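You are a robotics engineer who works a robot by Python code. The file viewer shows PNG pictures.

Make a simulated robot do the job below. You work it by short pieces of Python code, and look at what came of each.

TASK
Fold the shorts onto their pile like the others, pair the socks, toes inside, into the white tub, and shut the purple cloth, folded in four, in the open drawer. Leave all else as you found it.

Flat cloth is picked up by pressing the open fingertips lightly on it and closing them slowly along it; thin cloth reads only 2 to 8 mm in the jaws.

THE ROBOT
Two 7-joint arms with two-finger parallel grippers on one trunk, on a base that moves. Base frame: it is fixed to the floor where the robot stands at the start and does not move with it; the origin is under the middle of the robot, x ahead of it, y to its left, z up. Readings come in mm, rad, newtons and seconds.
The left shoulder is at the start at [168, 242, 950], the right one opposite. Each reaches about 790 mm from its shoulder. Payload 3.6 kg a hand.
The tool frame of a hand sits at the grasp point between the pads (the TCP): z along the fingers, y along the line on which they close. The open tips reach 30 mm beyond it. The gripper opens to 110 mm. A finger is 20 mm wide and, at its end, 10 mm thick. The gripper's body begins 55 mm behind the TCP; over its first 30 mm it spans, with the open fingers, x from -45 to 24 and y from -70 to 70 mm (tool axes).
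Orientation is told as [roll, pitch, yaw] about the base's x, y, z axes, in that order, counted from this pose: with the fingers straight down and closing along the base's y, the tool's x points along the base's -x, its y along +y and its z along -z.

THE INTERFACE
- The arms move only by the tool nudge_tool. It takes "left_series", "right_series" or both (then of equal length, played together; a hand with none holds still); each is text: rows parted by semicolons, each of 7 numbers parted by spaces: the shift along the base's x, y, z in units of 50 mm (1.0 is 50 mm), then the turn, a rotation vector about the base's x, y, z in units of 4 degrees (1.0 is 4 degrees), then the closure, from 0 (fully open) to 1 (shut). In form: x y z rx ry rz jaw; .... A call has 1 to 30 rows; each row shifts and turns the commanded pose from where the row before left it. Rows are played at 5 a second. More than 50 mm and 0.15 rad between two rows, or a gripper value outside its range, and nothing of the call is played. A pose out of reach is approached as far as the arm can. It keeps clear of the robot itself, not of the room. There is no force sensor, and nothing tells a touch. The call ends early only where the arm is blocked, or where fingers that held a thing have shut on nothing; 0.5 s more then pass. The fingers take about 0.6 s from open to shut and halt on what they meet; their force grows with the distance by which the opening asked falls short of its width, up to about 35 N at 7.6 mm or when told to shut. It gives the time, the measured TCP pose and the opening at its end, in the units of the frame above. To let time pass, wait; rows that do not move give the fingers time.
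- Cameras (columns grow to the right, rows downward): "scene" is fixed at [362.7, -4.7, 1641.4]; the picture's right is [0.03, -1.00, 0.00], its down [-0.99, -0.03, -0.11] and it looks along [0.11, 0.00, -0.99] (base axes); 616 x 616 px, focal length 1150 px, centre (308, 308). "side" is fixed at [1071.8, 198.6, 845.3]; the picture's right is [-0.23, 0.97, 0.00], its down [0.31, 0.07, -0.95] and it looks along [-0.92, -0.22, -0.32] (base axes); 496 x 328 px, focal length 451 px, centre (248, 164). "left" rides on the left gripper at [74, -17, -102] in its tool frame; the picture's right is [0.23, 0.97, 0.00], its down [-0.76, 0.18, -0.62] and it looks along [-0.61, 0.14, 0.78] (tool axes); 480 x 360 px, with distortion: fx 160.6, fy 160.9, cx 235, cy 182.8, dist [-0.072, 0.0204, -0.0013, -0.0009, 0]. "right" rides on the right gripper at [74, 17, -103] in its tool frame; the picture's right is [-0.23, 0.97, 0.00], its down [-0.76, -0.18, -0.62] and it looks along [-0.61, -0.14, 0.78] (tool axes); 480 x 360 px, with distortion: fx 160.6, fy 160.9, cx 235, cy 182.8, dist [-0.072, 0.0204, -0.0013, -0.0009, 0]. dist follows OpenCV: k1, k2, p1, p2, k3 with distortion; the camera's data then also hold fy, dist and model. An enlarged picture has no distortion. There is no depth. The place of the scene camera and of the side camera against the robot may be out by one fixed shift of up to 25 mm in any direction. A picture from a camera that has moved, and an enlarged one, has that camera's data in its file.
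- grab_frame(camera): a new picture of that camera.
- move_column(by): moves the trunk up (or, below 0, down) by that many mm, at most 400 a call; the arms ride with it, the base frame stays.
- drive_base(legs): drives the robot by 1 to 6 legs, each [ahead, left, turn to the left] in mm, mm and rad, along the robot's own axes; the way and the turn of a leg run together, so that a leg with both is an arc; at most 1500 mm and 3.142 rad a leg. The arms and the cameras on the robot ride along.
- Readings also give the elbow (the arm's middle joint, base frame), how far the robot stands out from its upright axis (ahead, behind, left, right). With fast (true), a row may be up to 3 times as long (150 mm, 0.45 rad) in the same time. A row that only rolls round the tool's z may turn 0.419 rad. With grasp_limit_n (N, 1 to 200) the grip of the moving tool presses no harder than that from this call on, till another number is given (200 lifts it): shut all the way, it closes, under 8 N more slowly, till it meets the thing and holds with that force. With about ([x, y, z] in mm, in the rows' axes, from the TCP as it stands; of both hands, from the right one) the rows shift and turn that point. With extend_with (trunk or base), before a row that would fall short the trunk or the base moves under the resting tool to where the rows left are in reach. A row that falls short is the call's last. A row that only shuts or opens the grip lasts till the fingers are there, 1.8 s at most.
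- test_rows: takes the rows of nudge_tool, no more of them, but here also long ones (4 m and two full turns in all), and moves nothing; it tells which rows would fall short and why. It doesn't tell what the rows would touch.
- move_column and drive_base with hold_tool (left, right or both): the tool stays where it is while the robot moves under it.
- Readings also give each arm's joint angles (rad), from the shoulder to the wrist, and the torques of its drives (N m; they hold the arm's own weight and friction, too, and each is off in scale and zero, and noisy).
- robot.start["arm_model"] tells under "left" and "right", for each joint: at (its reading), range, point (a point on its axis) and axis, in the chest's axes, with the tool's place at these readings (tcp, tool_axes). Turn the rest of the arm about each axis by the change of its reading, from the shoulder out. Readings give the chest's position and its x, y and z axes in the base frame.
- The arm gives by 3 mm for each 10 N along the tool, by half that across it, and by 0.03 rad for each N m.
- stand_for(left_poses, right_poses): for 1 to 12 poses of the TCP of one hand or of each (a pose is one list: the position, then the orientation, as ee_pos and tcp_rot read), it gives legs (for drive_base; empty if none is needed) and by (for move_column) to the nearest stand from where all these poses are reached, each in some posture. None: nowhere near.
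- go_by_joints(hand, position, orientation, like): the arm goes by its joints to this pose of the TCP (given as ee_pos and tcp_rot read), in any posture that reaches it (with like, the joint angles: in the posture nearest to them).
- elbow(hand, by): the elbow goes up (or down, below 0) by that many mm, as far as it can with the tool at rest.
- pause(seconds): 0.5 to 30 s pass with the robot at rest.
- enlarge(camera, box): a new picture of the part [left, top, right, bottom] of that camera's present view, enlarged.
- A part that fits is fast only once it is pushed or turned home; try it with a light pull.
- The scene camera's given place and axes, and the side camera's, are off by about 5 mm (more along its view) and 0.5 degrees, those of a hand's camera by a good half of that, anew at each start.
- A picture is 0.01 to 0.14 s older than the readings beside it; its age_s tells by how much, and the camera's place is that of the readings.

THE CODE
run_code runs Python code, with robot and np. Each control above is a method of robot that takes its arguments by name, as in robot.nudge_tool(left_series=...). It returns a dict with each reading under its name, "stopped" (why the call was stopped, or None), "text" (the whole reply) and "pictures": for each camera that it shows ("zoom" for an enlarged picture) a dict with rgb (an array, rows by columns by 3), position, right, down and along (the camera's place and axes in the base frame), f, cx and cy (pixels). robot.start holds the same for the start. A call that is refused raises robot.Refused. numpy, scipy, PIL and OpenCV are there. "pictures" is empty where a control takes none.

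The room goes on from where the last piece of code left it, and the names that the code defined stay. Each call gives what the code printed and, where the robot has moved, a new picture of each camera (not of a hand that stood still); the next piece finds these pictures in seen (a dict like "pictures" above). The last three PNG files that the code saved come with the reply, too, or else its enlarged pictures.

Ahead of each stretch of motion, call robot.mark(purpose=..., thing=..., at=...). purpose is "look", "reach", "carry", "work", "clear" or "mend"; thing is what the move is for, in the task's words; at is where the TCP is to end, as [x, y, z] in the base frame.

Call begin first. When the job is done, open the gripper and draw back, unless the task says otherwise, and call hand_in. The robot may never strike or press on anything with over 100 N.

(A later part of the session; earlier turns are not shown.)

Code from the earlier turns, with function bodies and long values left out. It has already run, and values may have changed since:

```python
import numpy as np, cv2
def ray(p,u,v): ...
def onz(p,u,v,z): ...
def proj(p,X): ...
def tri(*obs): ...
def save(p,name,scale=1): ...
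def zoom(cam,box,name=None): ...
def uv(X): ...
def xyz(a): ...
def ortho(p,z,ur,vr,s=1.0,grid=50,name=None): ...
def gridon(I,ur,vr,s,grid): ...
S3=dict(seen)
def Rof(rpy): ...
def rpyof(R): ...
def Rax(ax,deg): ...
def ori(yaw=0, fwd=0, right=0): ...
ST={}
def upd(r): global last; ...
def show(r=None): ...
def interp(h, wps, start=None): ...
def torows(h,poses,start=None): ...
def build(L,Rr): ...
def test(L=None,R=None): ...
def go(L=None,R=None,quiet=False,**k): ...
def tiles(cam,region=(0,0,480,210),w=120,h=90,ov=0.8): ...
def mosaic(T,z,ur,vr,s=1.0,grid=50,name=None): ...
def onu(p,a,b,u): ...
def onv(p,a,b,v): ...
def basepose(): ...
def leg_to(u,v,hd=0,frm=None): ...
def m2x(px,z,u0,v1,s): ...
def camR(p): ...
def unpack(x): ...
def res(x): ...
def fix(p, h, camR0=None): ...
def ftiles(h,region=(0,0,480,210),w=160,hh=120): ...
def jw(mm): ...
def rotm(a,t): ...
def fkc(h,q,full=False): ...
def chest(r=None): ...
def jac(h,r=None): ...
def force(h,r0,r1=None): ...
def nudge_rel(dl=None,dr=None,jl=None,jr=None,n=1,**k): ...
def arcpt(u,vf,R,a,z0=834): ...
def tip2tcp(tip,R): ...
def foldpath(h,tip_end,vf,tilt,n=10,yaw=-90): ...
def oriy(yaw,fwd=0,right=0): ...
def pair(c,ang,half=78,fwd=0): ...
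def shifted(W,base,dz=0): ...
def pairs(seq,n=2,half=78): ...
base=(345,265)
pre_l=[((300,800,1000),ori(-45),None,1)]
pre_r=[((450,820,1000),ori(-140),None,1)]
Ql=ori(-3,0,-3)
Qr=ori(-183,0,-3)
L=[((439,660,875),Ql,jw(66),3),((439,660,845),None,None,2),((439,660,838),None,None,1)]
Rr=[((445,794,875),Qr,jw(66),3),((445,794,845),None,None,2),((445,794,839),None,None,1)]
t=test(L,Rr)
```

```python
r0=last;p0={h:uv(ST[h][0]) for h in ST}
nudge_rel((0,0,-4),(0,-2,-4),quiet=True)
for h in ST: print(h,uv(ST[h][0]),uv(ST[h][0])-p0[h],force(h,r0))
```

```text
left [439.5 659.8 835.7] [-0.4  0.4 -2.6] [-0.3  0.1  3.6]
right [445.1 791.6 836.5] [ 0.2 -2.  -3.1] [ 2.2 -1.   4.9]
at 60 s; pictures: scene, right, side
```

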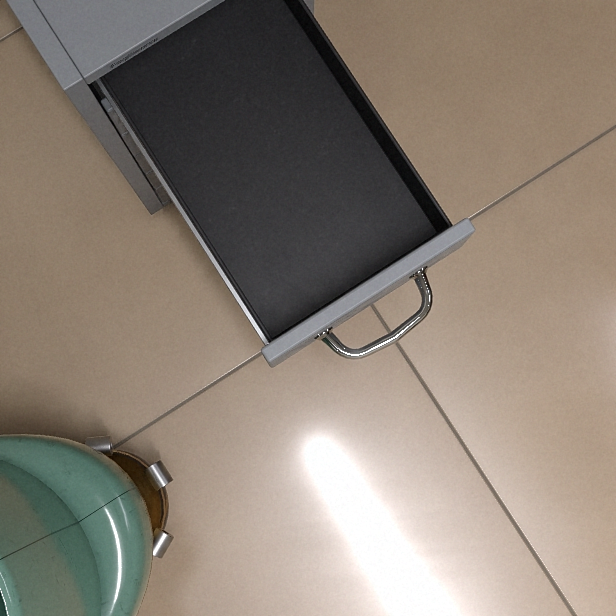

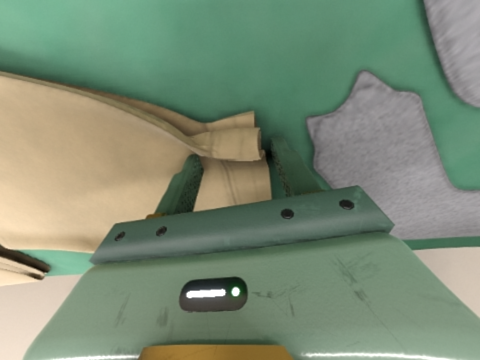

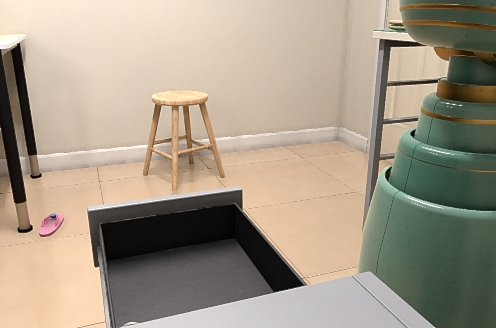

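```python
robot.mark(purpose="work",thing="shorts",at=xyz((430,792,835)).tolist())
pl,pr=uv(ST['left'][0]),uv(ST['right'][0])
go([(pl+(0,0,-1.5),None,jw(64),1),(pl+(-15,1,-1.5),None,1,10)],[(pr+(0,0,-1.5),None,jw(64),1),(pr+(-15,1,-1.5),None,1,10)])
za=zoom('left',[180,100,300,190]);zb=zoom('right',[180,100,300,190]);save(za,'a.png',2);save(zb,'b.png',2)
```

```text
t 62.2 stopped None
left [425.8 659.9 836.6] z-ax [-0.05, 0.01, -1.0] y-ax [-1.0, 0.05, 0.05] gap 7.8 elbow [ 160.3  639.8 1115. ] q [1.576, -0.087, -1.874, 1.475, 1.899, -1.574, 2.021]
right [429.1 790.3 840.9] z-ax [-0.06, -0.0, -1.0] y-ax [1.0, -0.05, -0.06] gap 7.1 elbow [ 669.4  631.6 1101.1] q [1.511, 0.353, -1.696, 1.382, -2.159, 1.538, 0.656]
base [349.8 259.2] hd -0.0 chest [ 347.5  315.4 1173.8] trunk [-287.0, 476.0] out [630.0, 320.0, 300.0, 390.0]
at 62 s; pictures: scene, right, left, side, a.png, b.png
```

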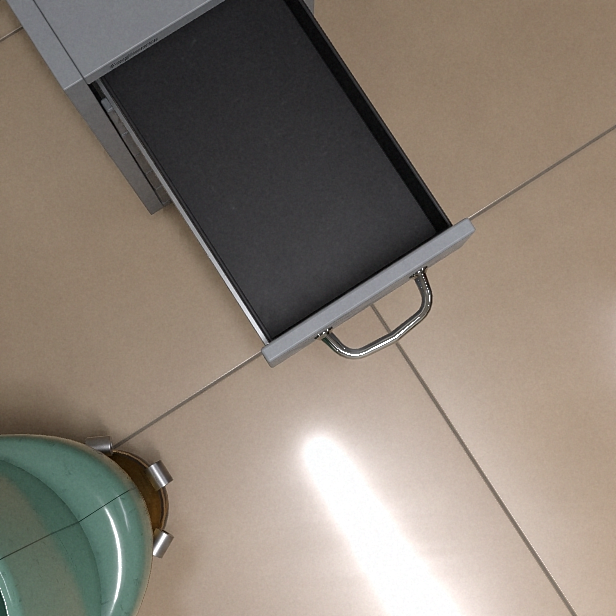

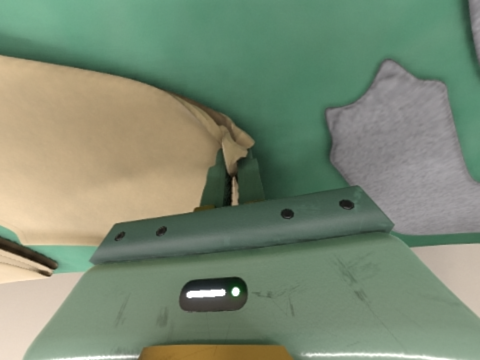

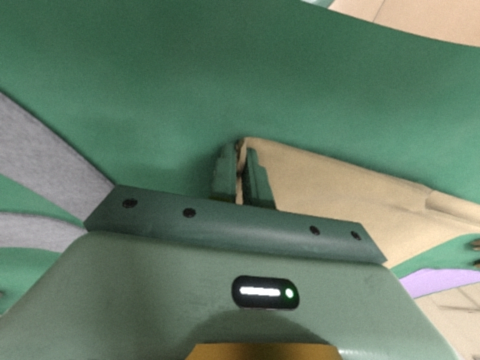

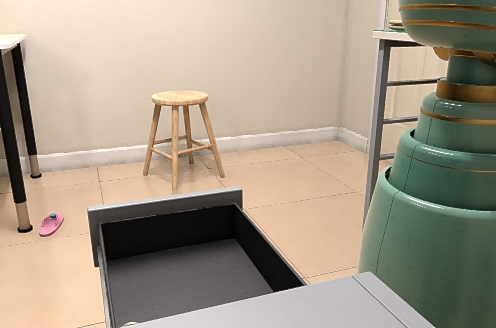

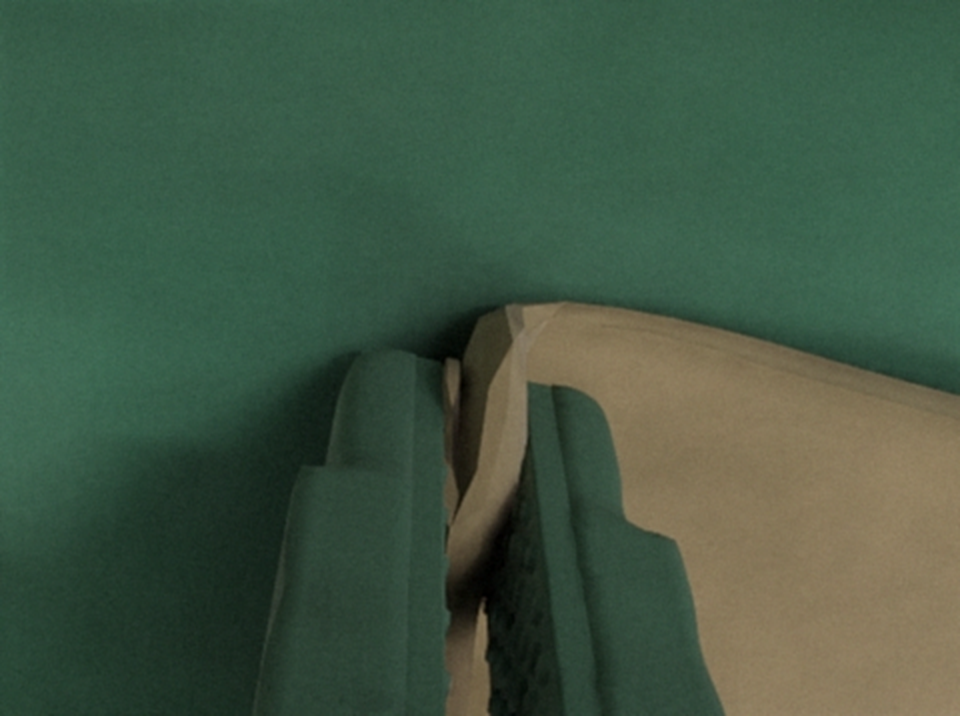

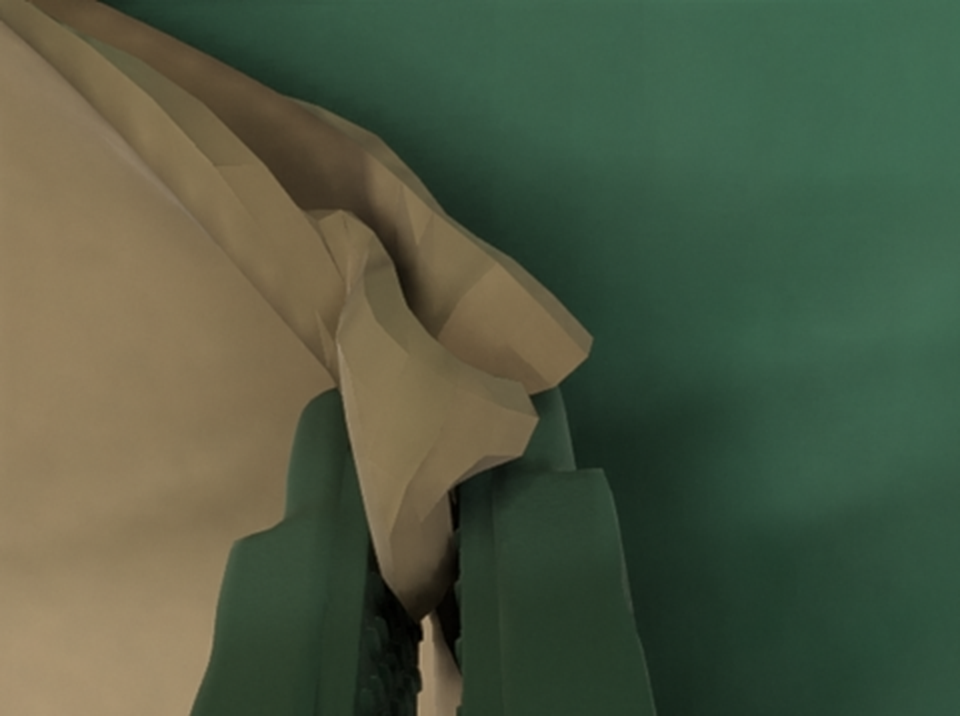

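```python
robot.mark(purpose="carry",thing="shorts",at=xyz((420,791,905)).tolist())
nudge_rel((-8,0,72),(-8,0,72),n=4)
za=zoom('left',[120,40,360,220]);zb=zoom('right',[120,40,360,220]);save(za,'a.png',2);save(zb,'b.png',2)
```

```text
t 63.4 stopped None
left [416.2 660.  905. ] z-ax [-0.05, 0.01, -1.0] y-ax [-1.0, 0.05, 0.05] gap 7.4 elbow [ 145.1  647.7 1165. ] q [1.735, -0.038, -1.815, 1.599, 2.061, -1.649, 2.082]
right [421.8 791.5 905.8] z-ax [-0.05, -0.0, -1.0] y-ax [1.0, -0.05, -0.05] gap 7.1 elbow [ 673.4  637.5 1139. ] q [1.637, 0.363, -1.672, 1.456, -2.115, 1.653, 0.653]
base [349.8 259.2] hd -0.0 chest [ 347.3  317.4 1173.4] trunk [-287.0, 476.0] out [630.0, 320.0, 300.0, 390.0]
at 64 s; pictures: scene, right, left, side, a.png, b.png
```

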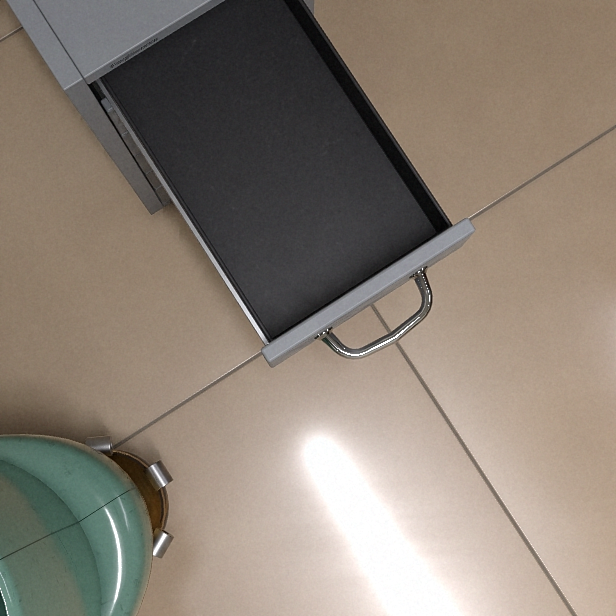

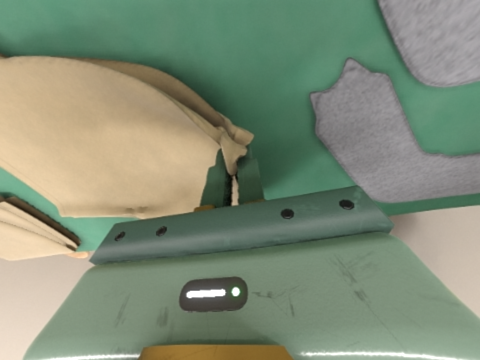

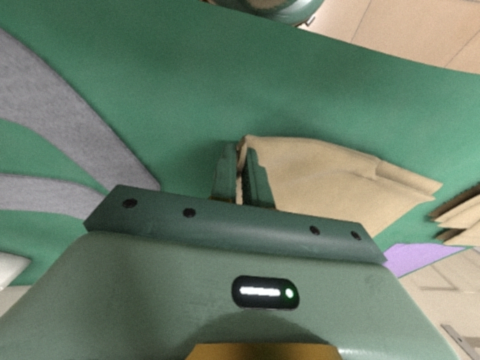

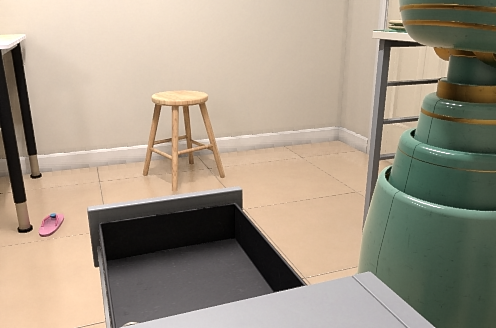

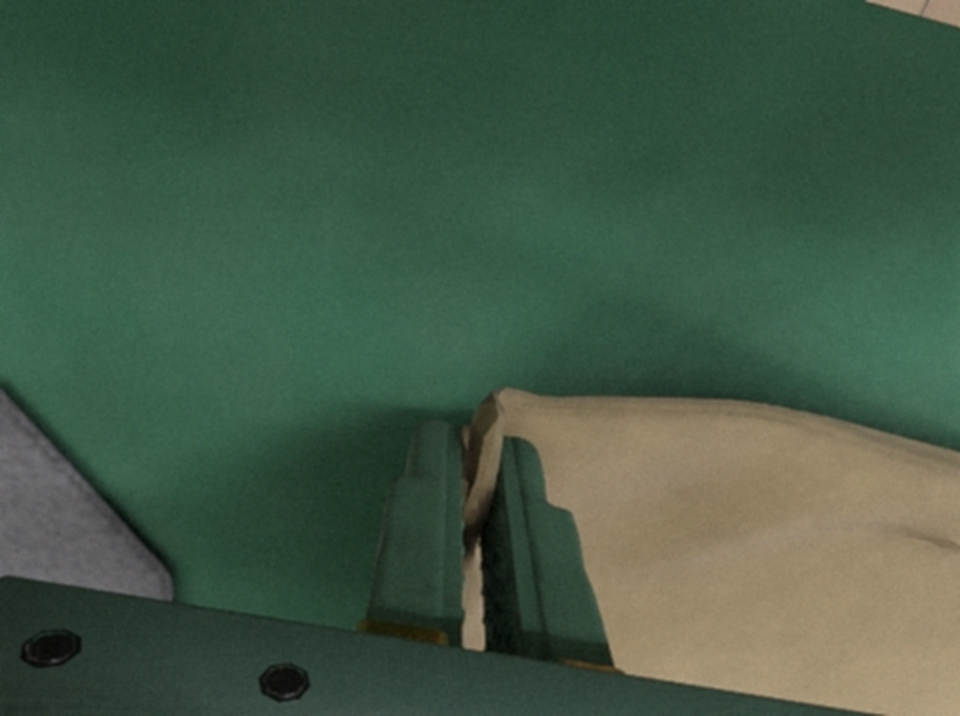

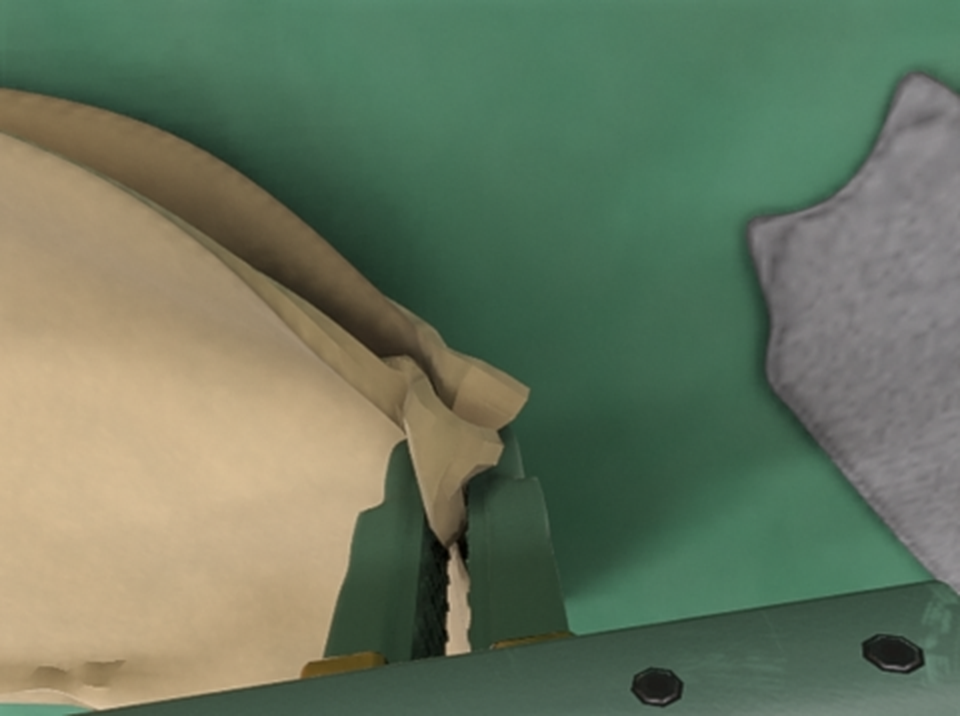

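```python
REF={h:(uv(ST[h][0]+30*ST[h][1][:,2]),ST[h][1].copy()) for h in ST}
C0=(REF['left'][0]+REF['right'][0])/2;print(C0)
dv_=REF['right'][0]-REF['left'][0];HALF=np.hypot(dv_[0],dv_[1])/2;A0=np.degrees(np.arctan2(dv_[0],dv_[1]));print(HALF,A0)
A,B=[],[]
for c_,n in [((385,728,960),3),((300,730,1090),5)]:
    l,r_=pair(c_,3,HALF);A.append((*l,None,n));B.append((*r_,None,n))
t=test(A,B)
if 'every row' in t['text']:
    robot.mark(purpose="carry",thing="shorts",at=xyz((303,795,1310)).tolist())
    go(A,B)
    upd(robot.move_column(by=195));show()
```

```text
[417.5 725.9 875.4]
65.70280487950828 2.432078587867134
every row is in reach
t 65.6 stopped None
left [ 295.5  665.1 1119.6] z-ax [0.0, -0.0, -1.0] y-ax [-1.0, 0.05, -0.0] gap 7.4 elbow [  12.1  606.7 1299.1] q [2.183, 0.396, -1.623, 1.871, 2.618, -1.906, 2.021]
right [ 303.   796.4 1119.5] z-ax [-0.0, -0.0, -1.0] y-ax [1.0, -0.05, 0.0] gap 7.1 elbow [ 536.7  628.9 1270.1] q [2.07, -0.075, -1.649, 0.965, -1.932, 2.068, 0.398]
base [349.8 259.2] hd -0.0 chest [ 347.4  318.2 1172.4] trunk [-287.0, 476.0] out [640.0, 320.0, 390.0, 300.0]
t 68.7 stopped None
left [ 295.9  665.7 1313.4] z-ax [-0.0, -0.0, -1.0] y-ax [-1.0, 0.05, 0.0] gap 7.4 elbow [  31.2  551.2 1527.2] q [2.185, 0.328, -1.857, 1.698, 2.639, -1.731, 1.73]
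right [ 303.9  797.3 1313.6] z-ax [-0.0, -0.0, -1.0] y-ax [1.0, -0.05, -0.0] gap 7.1 elbow [ 481.6  571.  1461.2] q [1.96, -0.264, -1.897, 0.52, -1.73, 2.053, 0.115]
base [349.8 259.2] hd -0.0 chest [ 347.6  273.  1367.8] trunk [-482.0, 281.0] out [640.0, 320.0, 380.0, 310.0]
at 69 s; pictures: scene, right, left, side
```

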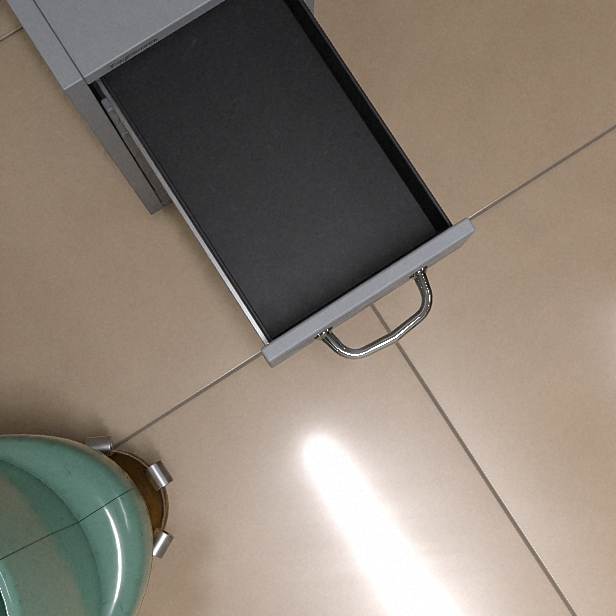

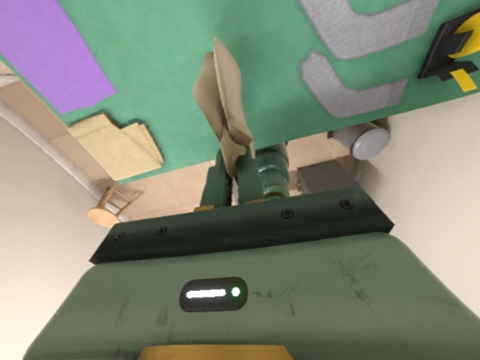

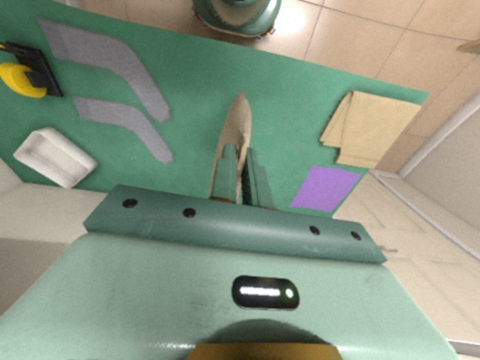

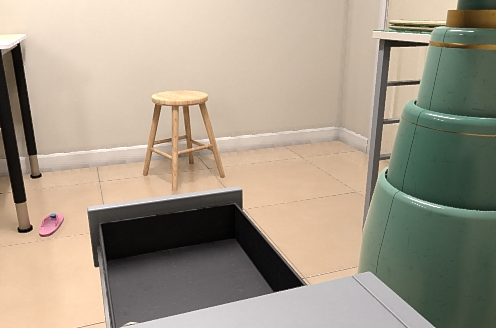

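```python
S6=dict(seen)
TLc=ftiles('left',(0,0,480,240));TRc=ftiles('right',(0,0,480,210))
A,B=[],[]
N=12
for s in np.linspace(0,1,N+1)[1:]:
    l,r_=pair(np.array((300,731,1284))*(1-s)+np.array((297,800,1290))*s,3+(88.5-3)*s,HALF,12*s**2);A.append((*l,None,1));B.append((*r_,None,1))
t=test(A,B)
if 'every row' in t['text']:
    robot.mark(purpose="carry",thing="shorts",at=xyz((-223,790,1320)).tolist())
    go(A,B,quiet=True)
    upd(robot.drive_base(legs=[leg_to(-235,248,0)]));show()
    upd(robot.pause(seconds=1))
```

```text
every row is in reach
t 82.3 stopped None
left [-361.8  782.4 1321. ] z-ax [0.0, 0.2, -0.98] y-ax [-0.03, 0.98, 0.2] gap 7.3 elbow [-584.6  573.1 1436.1] q [1.824, 0.407, -1.45, 1.398, 2.276, -2.094, 0.166]
right [-231.7  785.7 1320.8] z-ax [0.01, 0.2, -0.98] y-ax [0.02, -0.98, -0.2] gap 6.9 elbow [  -1.5  571.2 1486.8] q [2.014, 0.101, -1.772, 1.152, -1.88, 1.805, 2.004]
base [-249.7  248.7] hd -0.1 chest [-249.   263.1 1368. ] trunk [-482.0, 282.0] out [580.0, 320.0, 410.0, 320.0]
at 83 s; pictures: scene, right, left, side, 272_zoom.png, 273_zoom.png, 274_zoom.png
```

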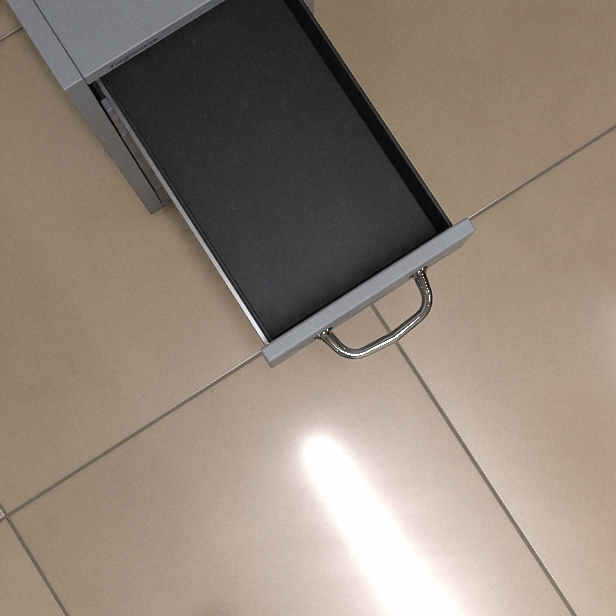

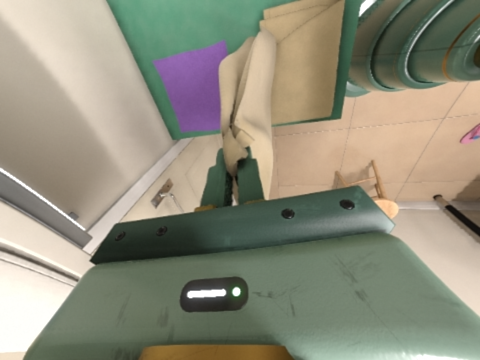

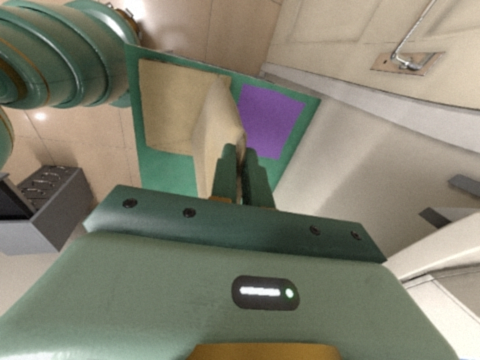

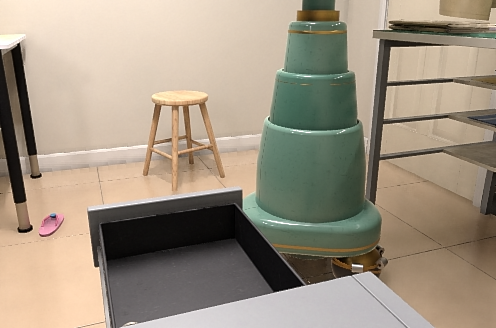

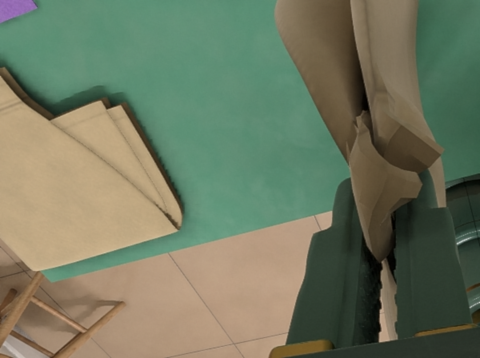

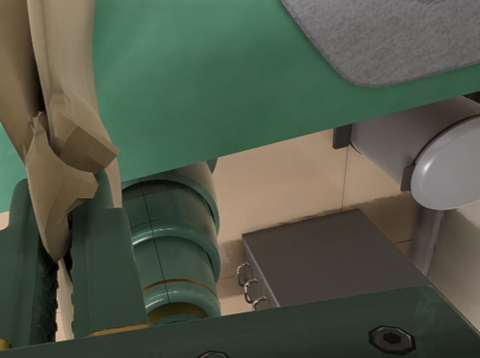

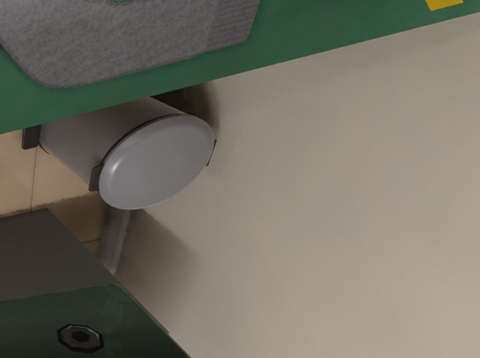

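```python
print('wall corner',uv(onz(S3['left'],367,200,0)),uv(onz(S3['left'],479,84,0)))
TLd=ftiles('left',(100,30,340,210),120,90);TRd=ftiles('right',(140,0,380,180),120,90)
mosaic(TLd,830,(-450,0),(530,1000),2,25,'a.png');mosaic(TRd,830,(-450,0),(530,1000),2,25,'b.png');
zc=zoom('side',[380,0,496,60]);save(zc,'c.png',2.5)
```

```text
wall corner [-1742.6  1247.4     0. ] [-1672.9   267.5     0. ]
at 85 s; pictures: a.png, b.png, c.png
```

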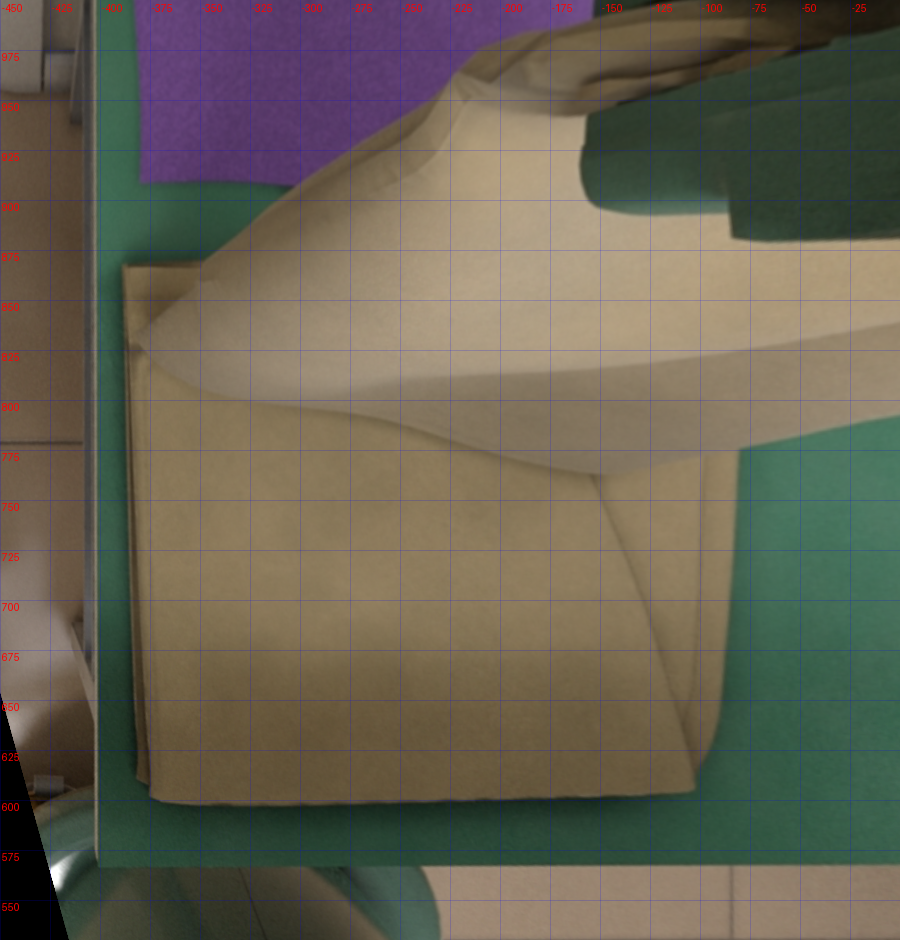

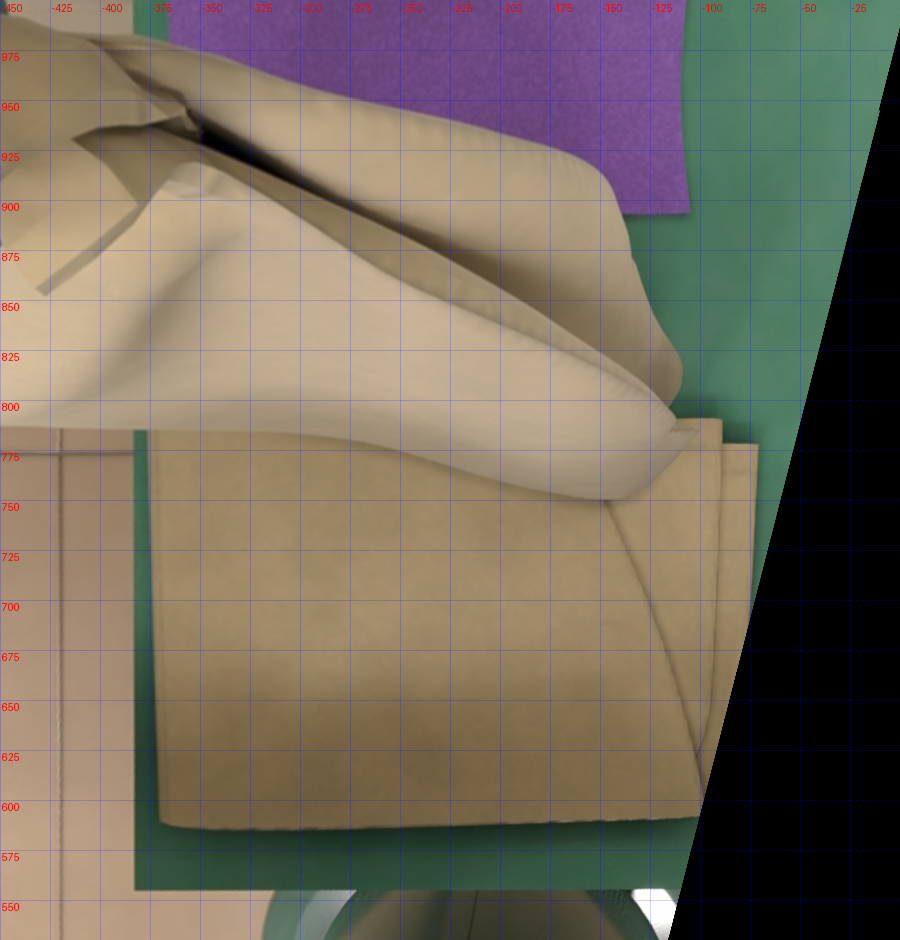

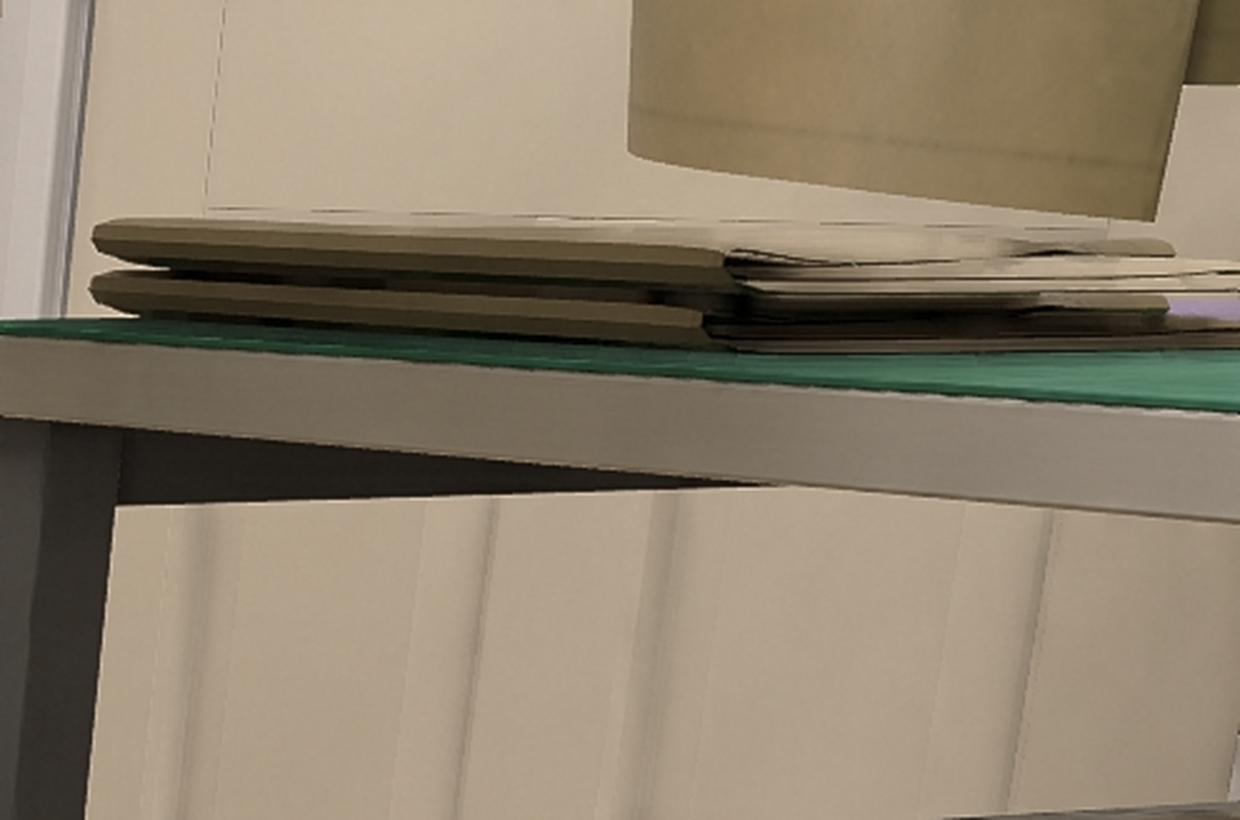

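```python
bl=robot.grab_frame(camera='left')['pictures']['left'];br=robot.grab_frame(camera='right')['pictures']['right']
za=fix(zoom('left',[170,60,290,150]),'left',camR(bl));zb=fix(zoom('right',[200,15,320,105]),'right',camR(br))
save(za,'a.png',2);save(zb,'b.png',2)
zc2=zoom('side',[416,0,496,40]);save(zc2,'c.png',2.5)
def zp(x,y): return (x/2.5,y/2.5)
for X,px in (((-377,594,821),(92,237)),((-191,857,826),(1175,250)),((-102,598,821),(727,260))):
    print(proj(zc,xyz(X))*2.5,px)
```

```text
[ 58.6 224.1] (92, 237)
[1139.5  211.3] (1175, 250)
[692.1 238.4] (727, 260)
at 85 s; pictures: a.png, b.png, c.png
```

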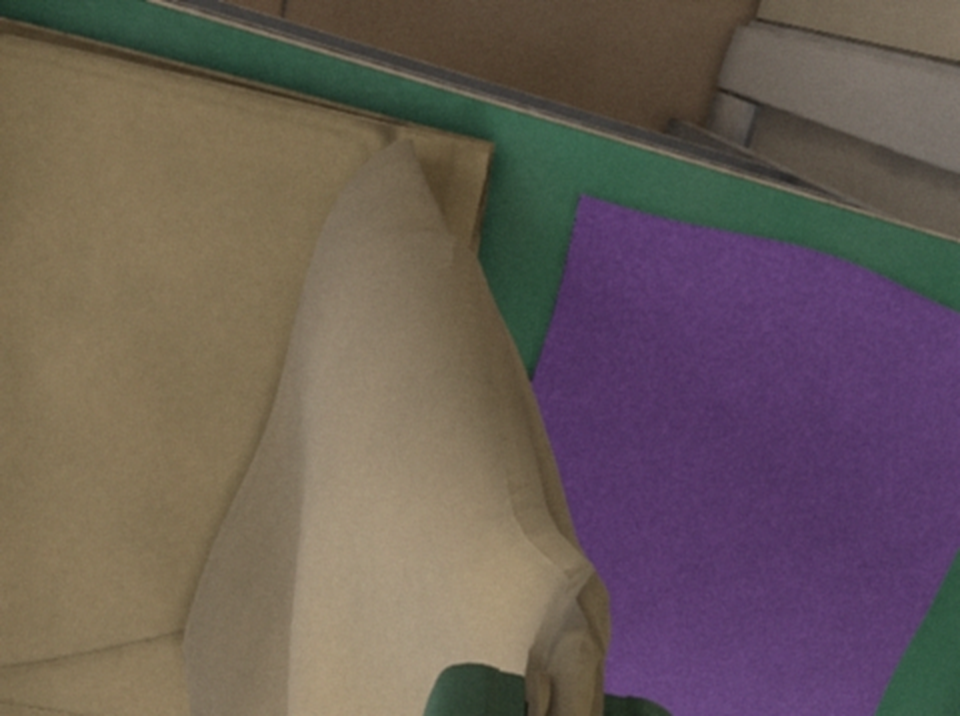

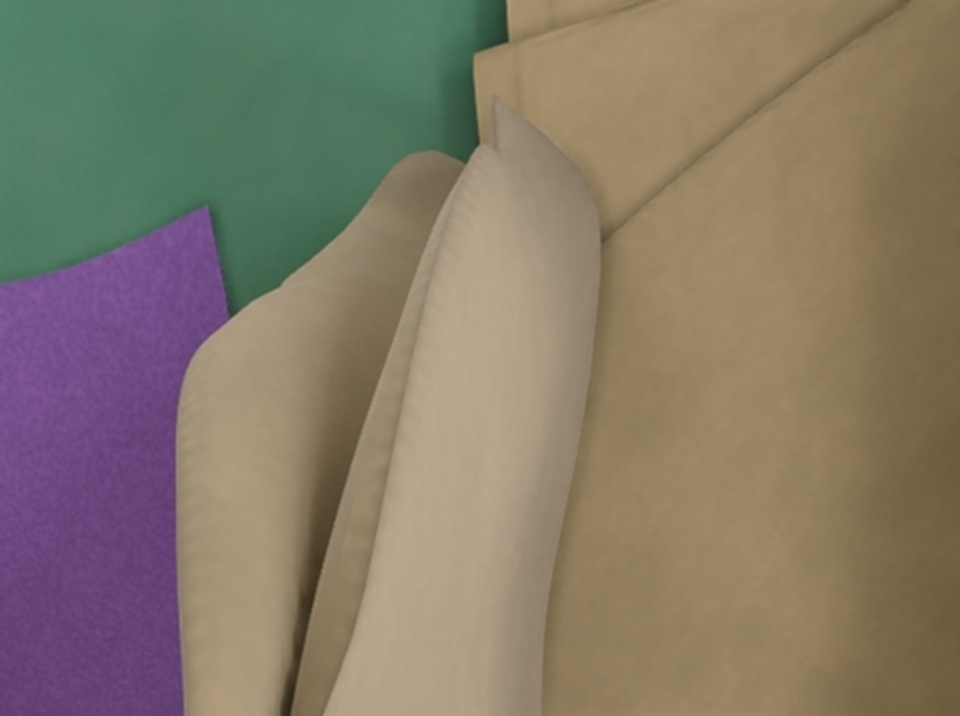

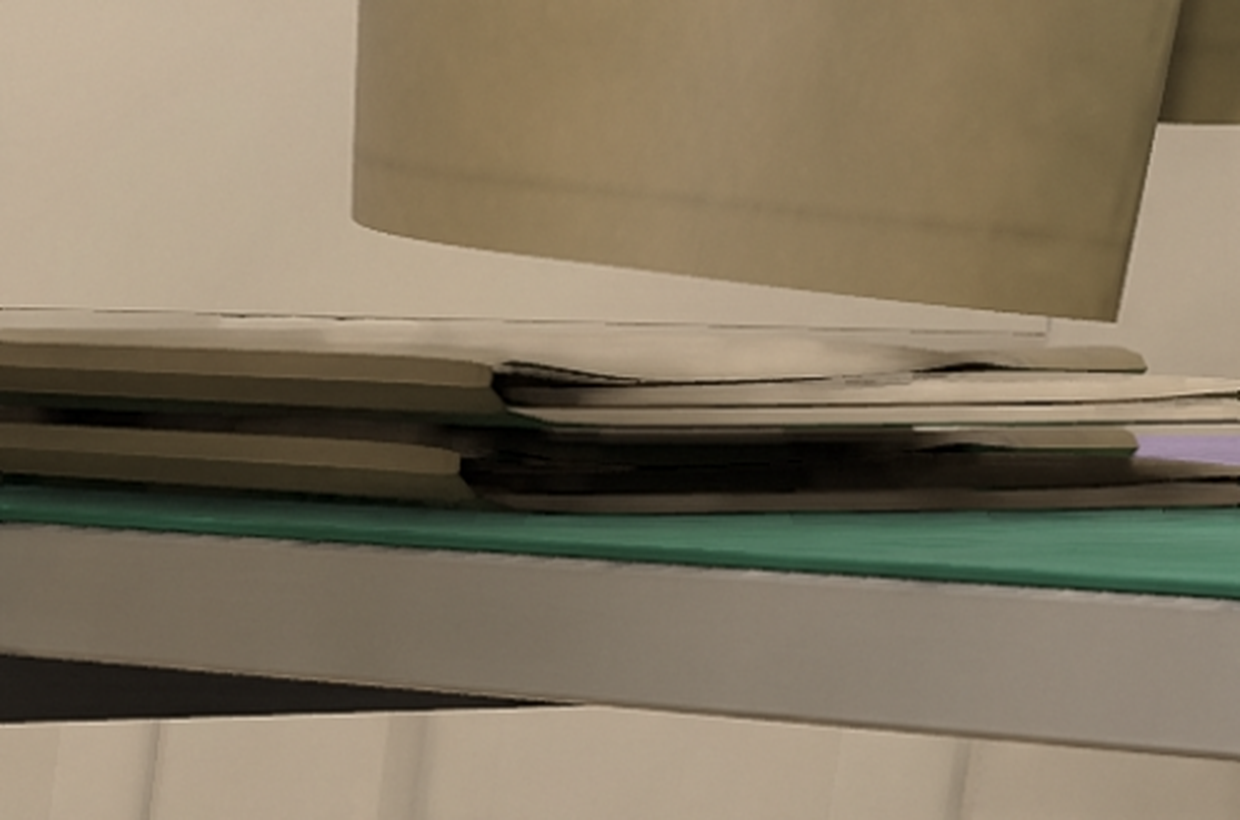

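```python
print('outer',[uv(x) if i==0 else x for i,x in enumerate(tri((zc,*zp(1122,198)),(zb,496/2,95/2)))])
print('inner',[uv(x) if i==0 else x for i,x in enumerate(tri((zc,*zp(600,133)),(za,408/2,140/2)))])
for u in (-380,-340,-300): print(onu(zc,*zp(595,133),u))
for u in (-200,-150,-100): print('far',onu(zc,*zp(1190,63),u))
for z in (850,900,1000,1050): print(z,uv(onz(zb,430/2,150/2,z)),uv(onz(zb,190/2,360/2,z)),uv(onz(za,408/2,140/2,z)))
```

```text
outer [array([-109.2,  776.5,  832.2]), [11.0, 11.0]]
inner [array([-386.7,  826.4,  850.2]), [4.2, 4.2]]
[-380.   812.6  849.5]
[-340.   776.2  849.4]
[-300.   739.8  849.3]
far [-200.   878.   869.8]
far [-150.   822.9  868.7]
far [-100.   767.9  867.7]
850 [-111.1  806.6  850. ] [-148.6  907.2  850. ] [-383.8  829.6  850. ]
900 [-115.2  801.7  900. ] [-149.4  893.4  900. ] [-388.3  822.   900. ]
1000 [-123.5  791.7 1000. ] [-151.1  865.7 1000. ] [-397.3  806.8 1000. ]
1050 [-127.7  786.8 1050. ] [-152.   851.9 1050. ] [-401.9  799.1 1050. ]
at 85 s; pictures: none, as the robot has not moved
```

```python
def pair2(c,ang,dzr=0,fwd=0):
    l,r_=pair(c,ang,HALF,fwd)
    return (l[0]-np.array((0,0,dzr/2)),l[1]),(r_[0]+np.array((0,0,dzr/2)),r_[1])
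seq=[((-289,826,1292),85,7,12,5),((-288,822,1275),85,7,12,2),((-288,800,1267),85,7,11,2),((-287,775,1254),85.5,7,10,2),((-286,745,1229),86,7,8,2),((-285,700,1187),87,7,6,2),((-284,650,1138),88,6,3,2),((-283,595,1086),88.5,5,0,3)]
A,B=[],[]
for c_,a,dz,f,n in seq:
    l,r_=pair2(c_,a,dz,f);A.append((*l,None,n));B.append((*r_,None,n))
t=test(A,B)
if 'every row' in t['text']:
    robot.mark(purpose="carry",thing="shorts",at=xyz(B[-1][0]).tolist())
    go(A,B)
    TLd=ftiles('left',(0,0,480,210));TRd=ftiles('right',(0,0,480,210))
    mosaic(TLd,835,(-450,0),(530,1000),2,25,'a.png');mosaic(TRd,835,(-450,0),(530,1000),2,25,'b.png');
    zc=zoom('side',[380,0,496,60]);save(zc,'c.png',2.5)
```

```text
every row is in reach
t 90.1 stopped None
left [-348.9  592.7 1113.8] z-ax [0.0, -0.0, -1.0] y-ax [-0.02, 1.0, -0.0] gap 7.1 elbow [-635.6  556.8 1327. ] q [1.466, 0.583, -1.639, 2.115, 1.974, -1.824, 0.572]
right [-218.3  595.8 1119. ] z-ax [-0.0, -0.0, -1.0] y-ax [0.02, -1.0, 0.0] gap 6.9 elbow [  63.3  586.3 1377.1] q [1.662, 0.309, -1.819, 1.957, -2.079, 1.59, 2.716]
base [-249.5  248.6] hd -0.1 chest [-247.5  262.5 1368. ] trunk [-482.0, 282.0] out [410.0, 320.0, 450.0, 370.0]
at 90 s; pictures: scene, right, left, side, a.png, b.png, c.png
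```

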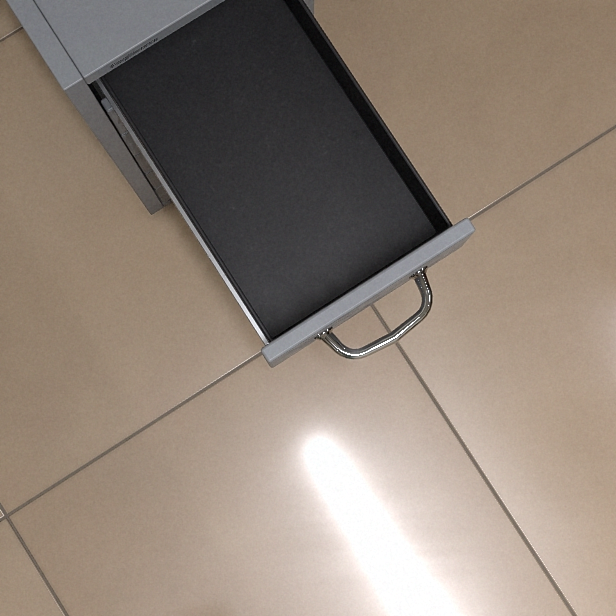

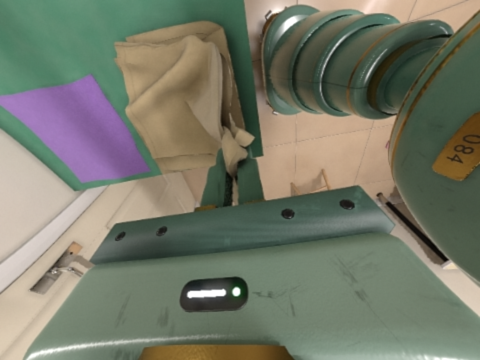

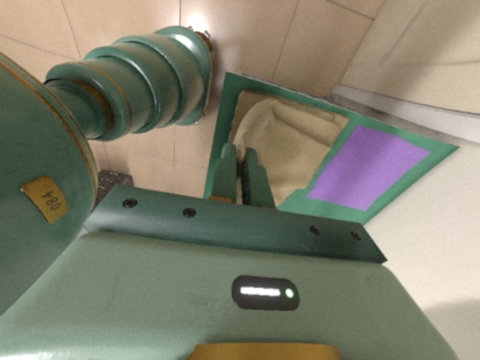

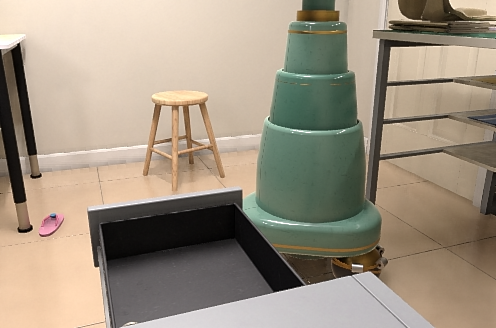

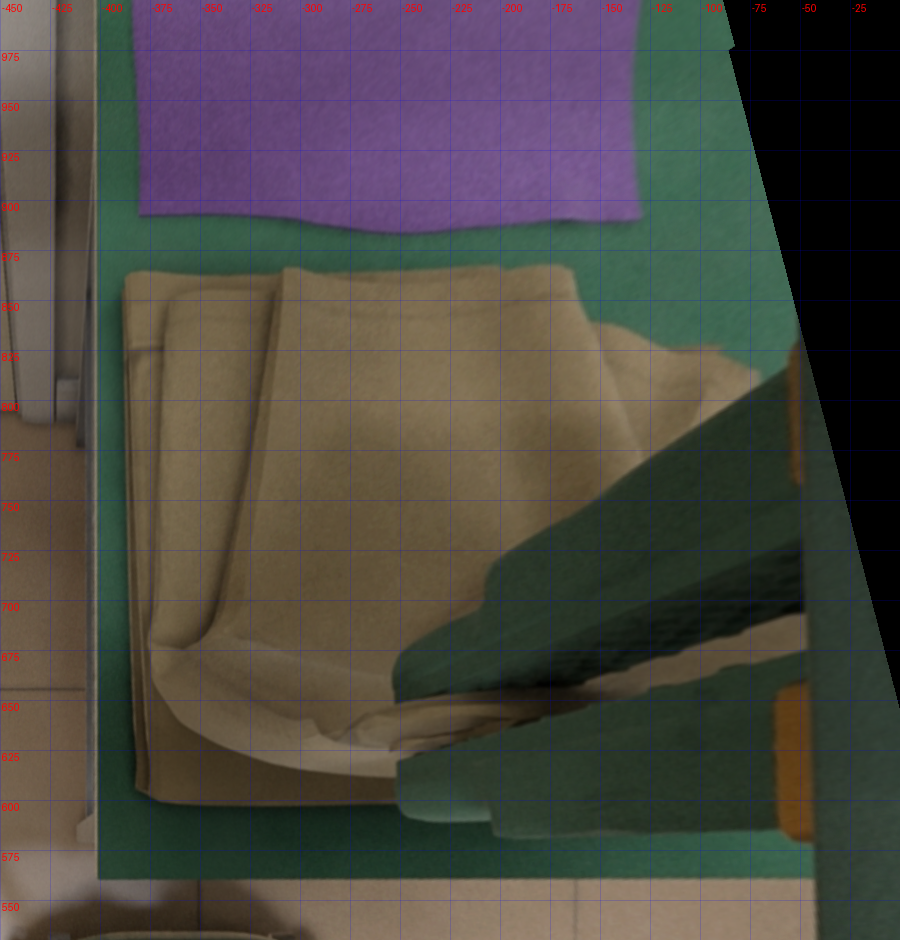

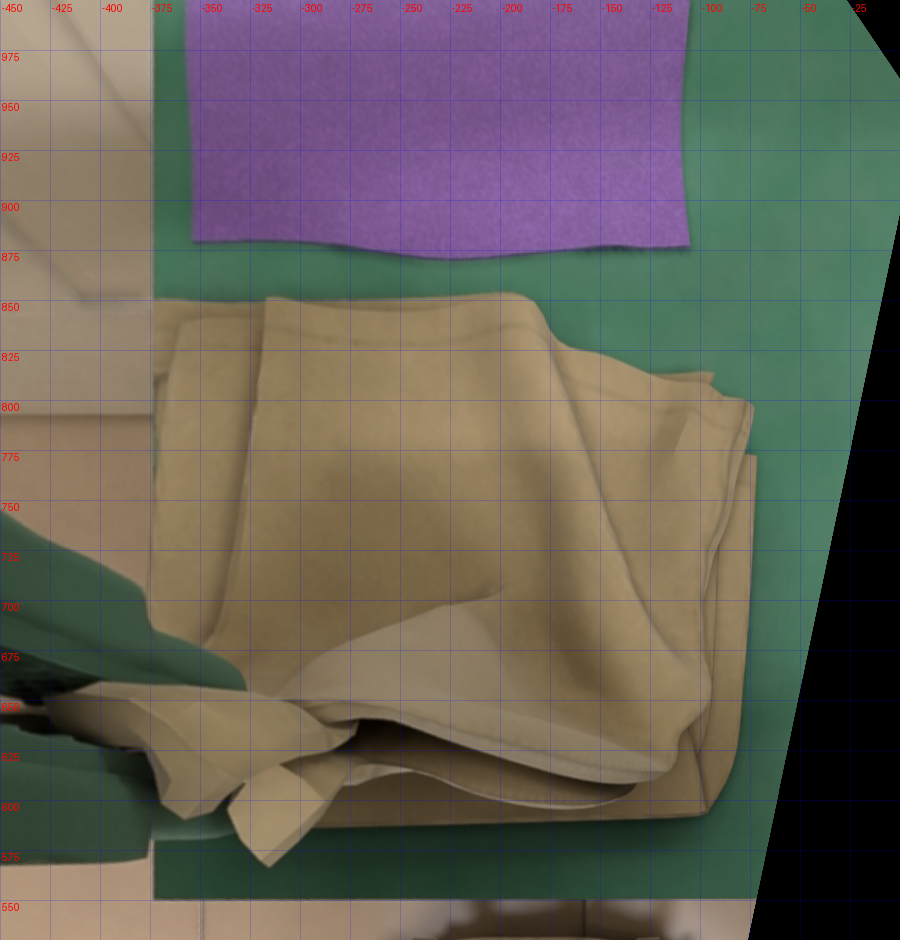

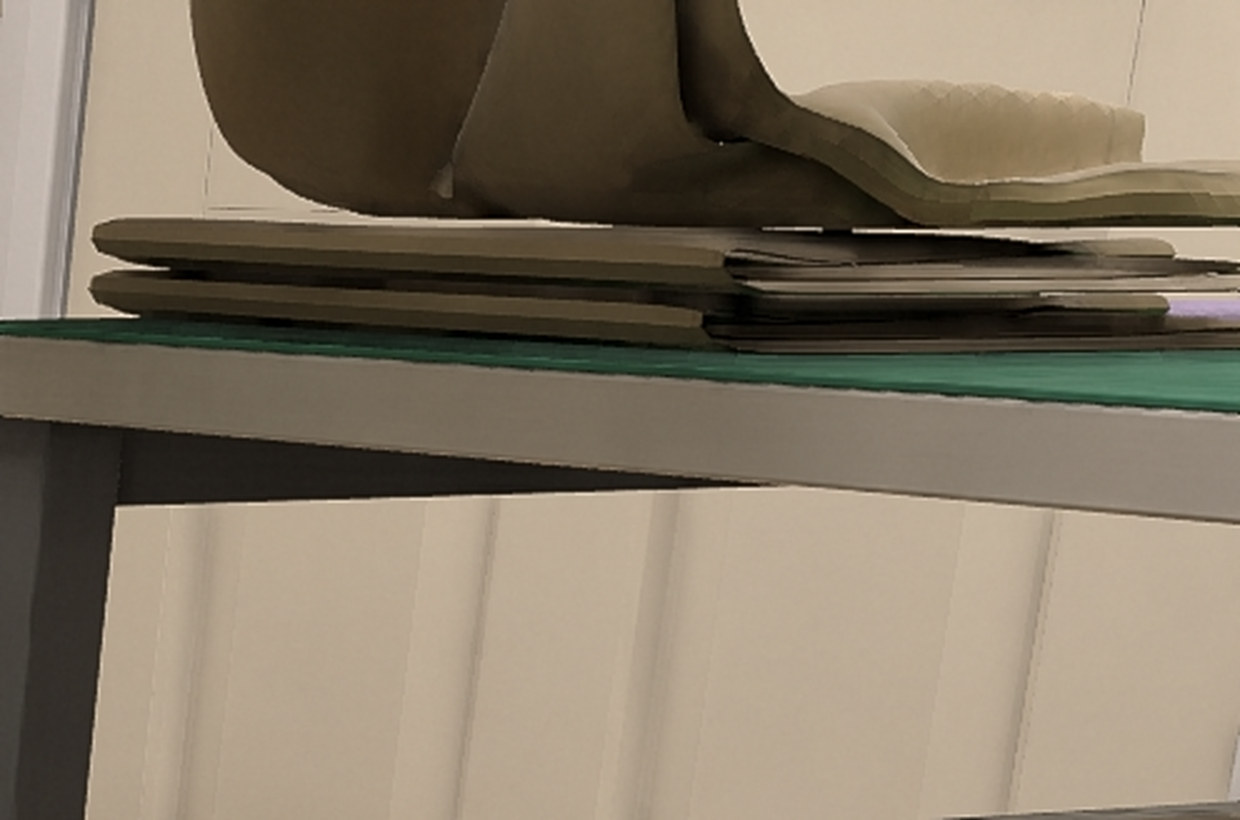

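```python
seq=[((-285,565,1122),88.5,5,0,5)]
A,B=[],[]
for c_,a,dz,f,n in seq:
    l,r_=pair2(c_,a,dz,f);A.append((*l,None,n));B.append((*r_,None,n))
t=test(A,B)
if 'every row' in t['text']:
    robot.mark(purpose="carry",thing="shorts",at=xyz(B[-1][0]).tolist())
    go(A,B)
    TLd=ftiles('left',(160,40,400,220));TRd=ftiles('right',(80,0,320,180))
    mosaic(TLd,835,(-450,0),(530,950),2,25,'a.png');mosaic(TRd,835,(-450,0),(530,950),2,25,'b.png');
    zc=zoom('side',[380,0,496,60]);save(zc,'c.png',2)
```

```text
every row is in reach
t 92.3 stopped None
left [-351.   563.8 1148.2] z-ax [-0.01, 0.0, -1.0] y-ax [-0.02, 1.0, 0.0] gap 7.1 elbow [-638.6  557.9 1357.1] q [1.574, 0.597, -1.644, 2.243, 2.073, -1.841, 0.689]
right [-218.8  568.3 1154.6] z-ax [-0.0, -0.0, -1.0] y-ax [0.02, -1.0, 0.0] gap 6.9 elbow [  65.9  584.5 1398. ] q [1.721, 0.318, -1.759, 2.066, -2.044, 1.656, 2.78]
base [-249.5  248.6] hd -0.1 chest [-247.3  262.6 1368. ] trunk [-482.0, 282.0] out [400.0, 320.0, 450.0, 370.0]
at 92 s; pictures: scene, right, left, side, a.png, b.png, c.png
```

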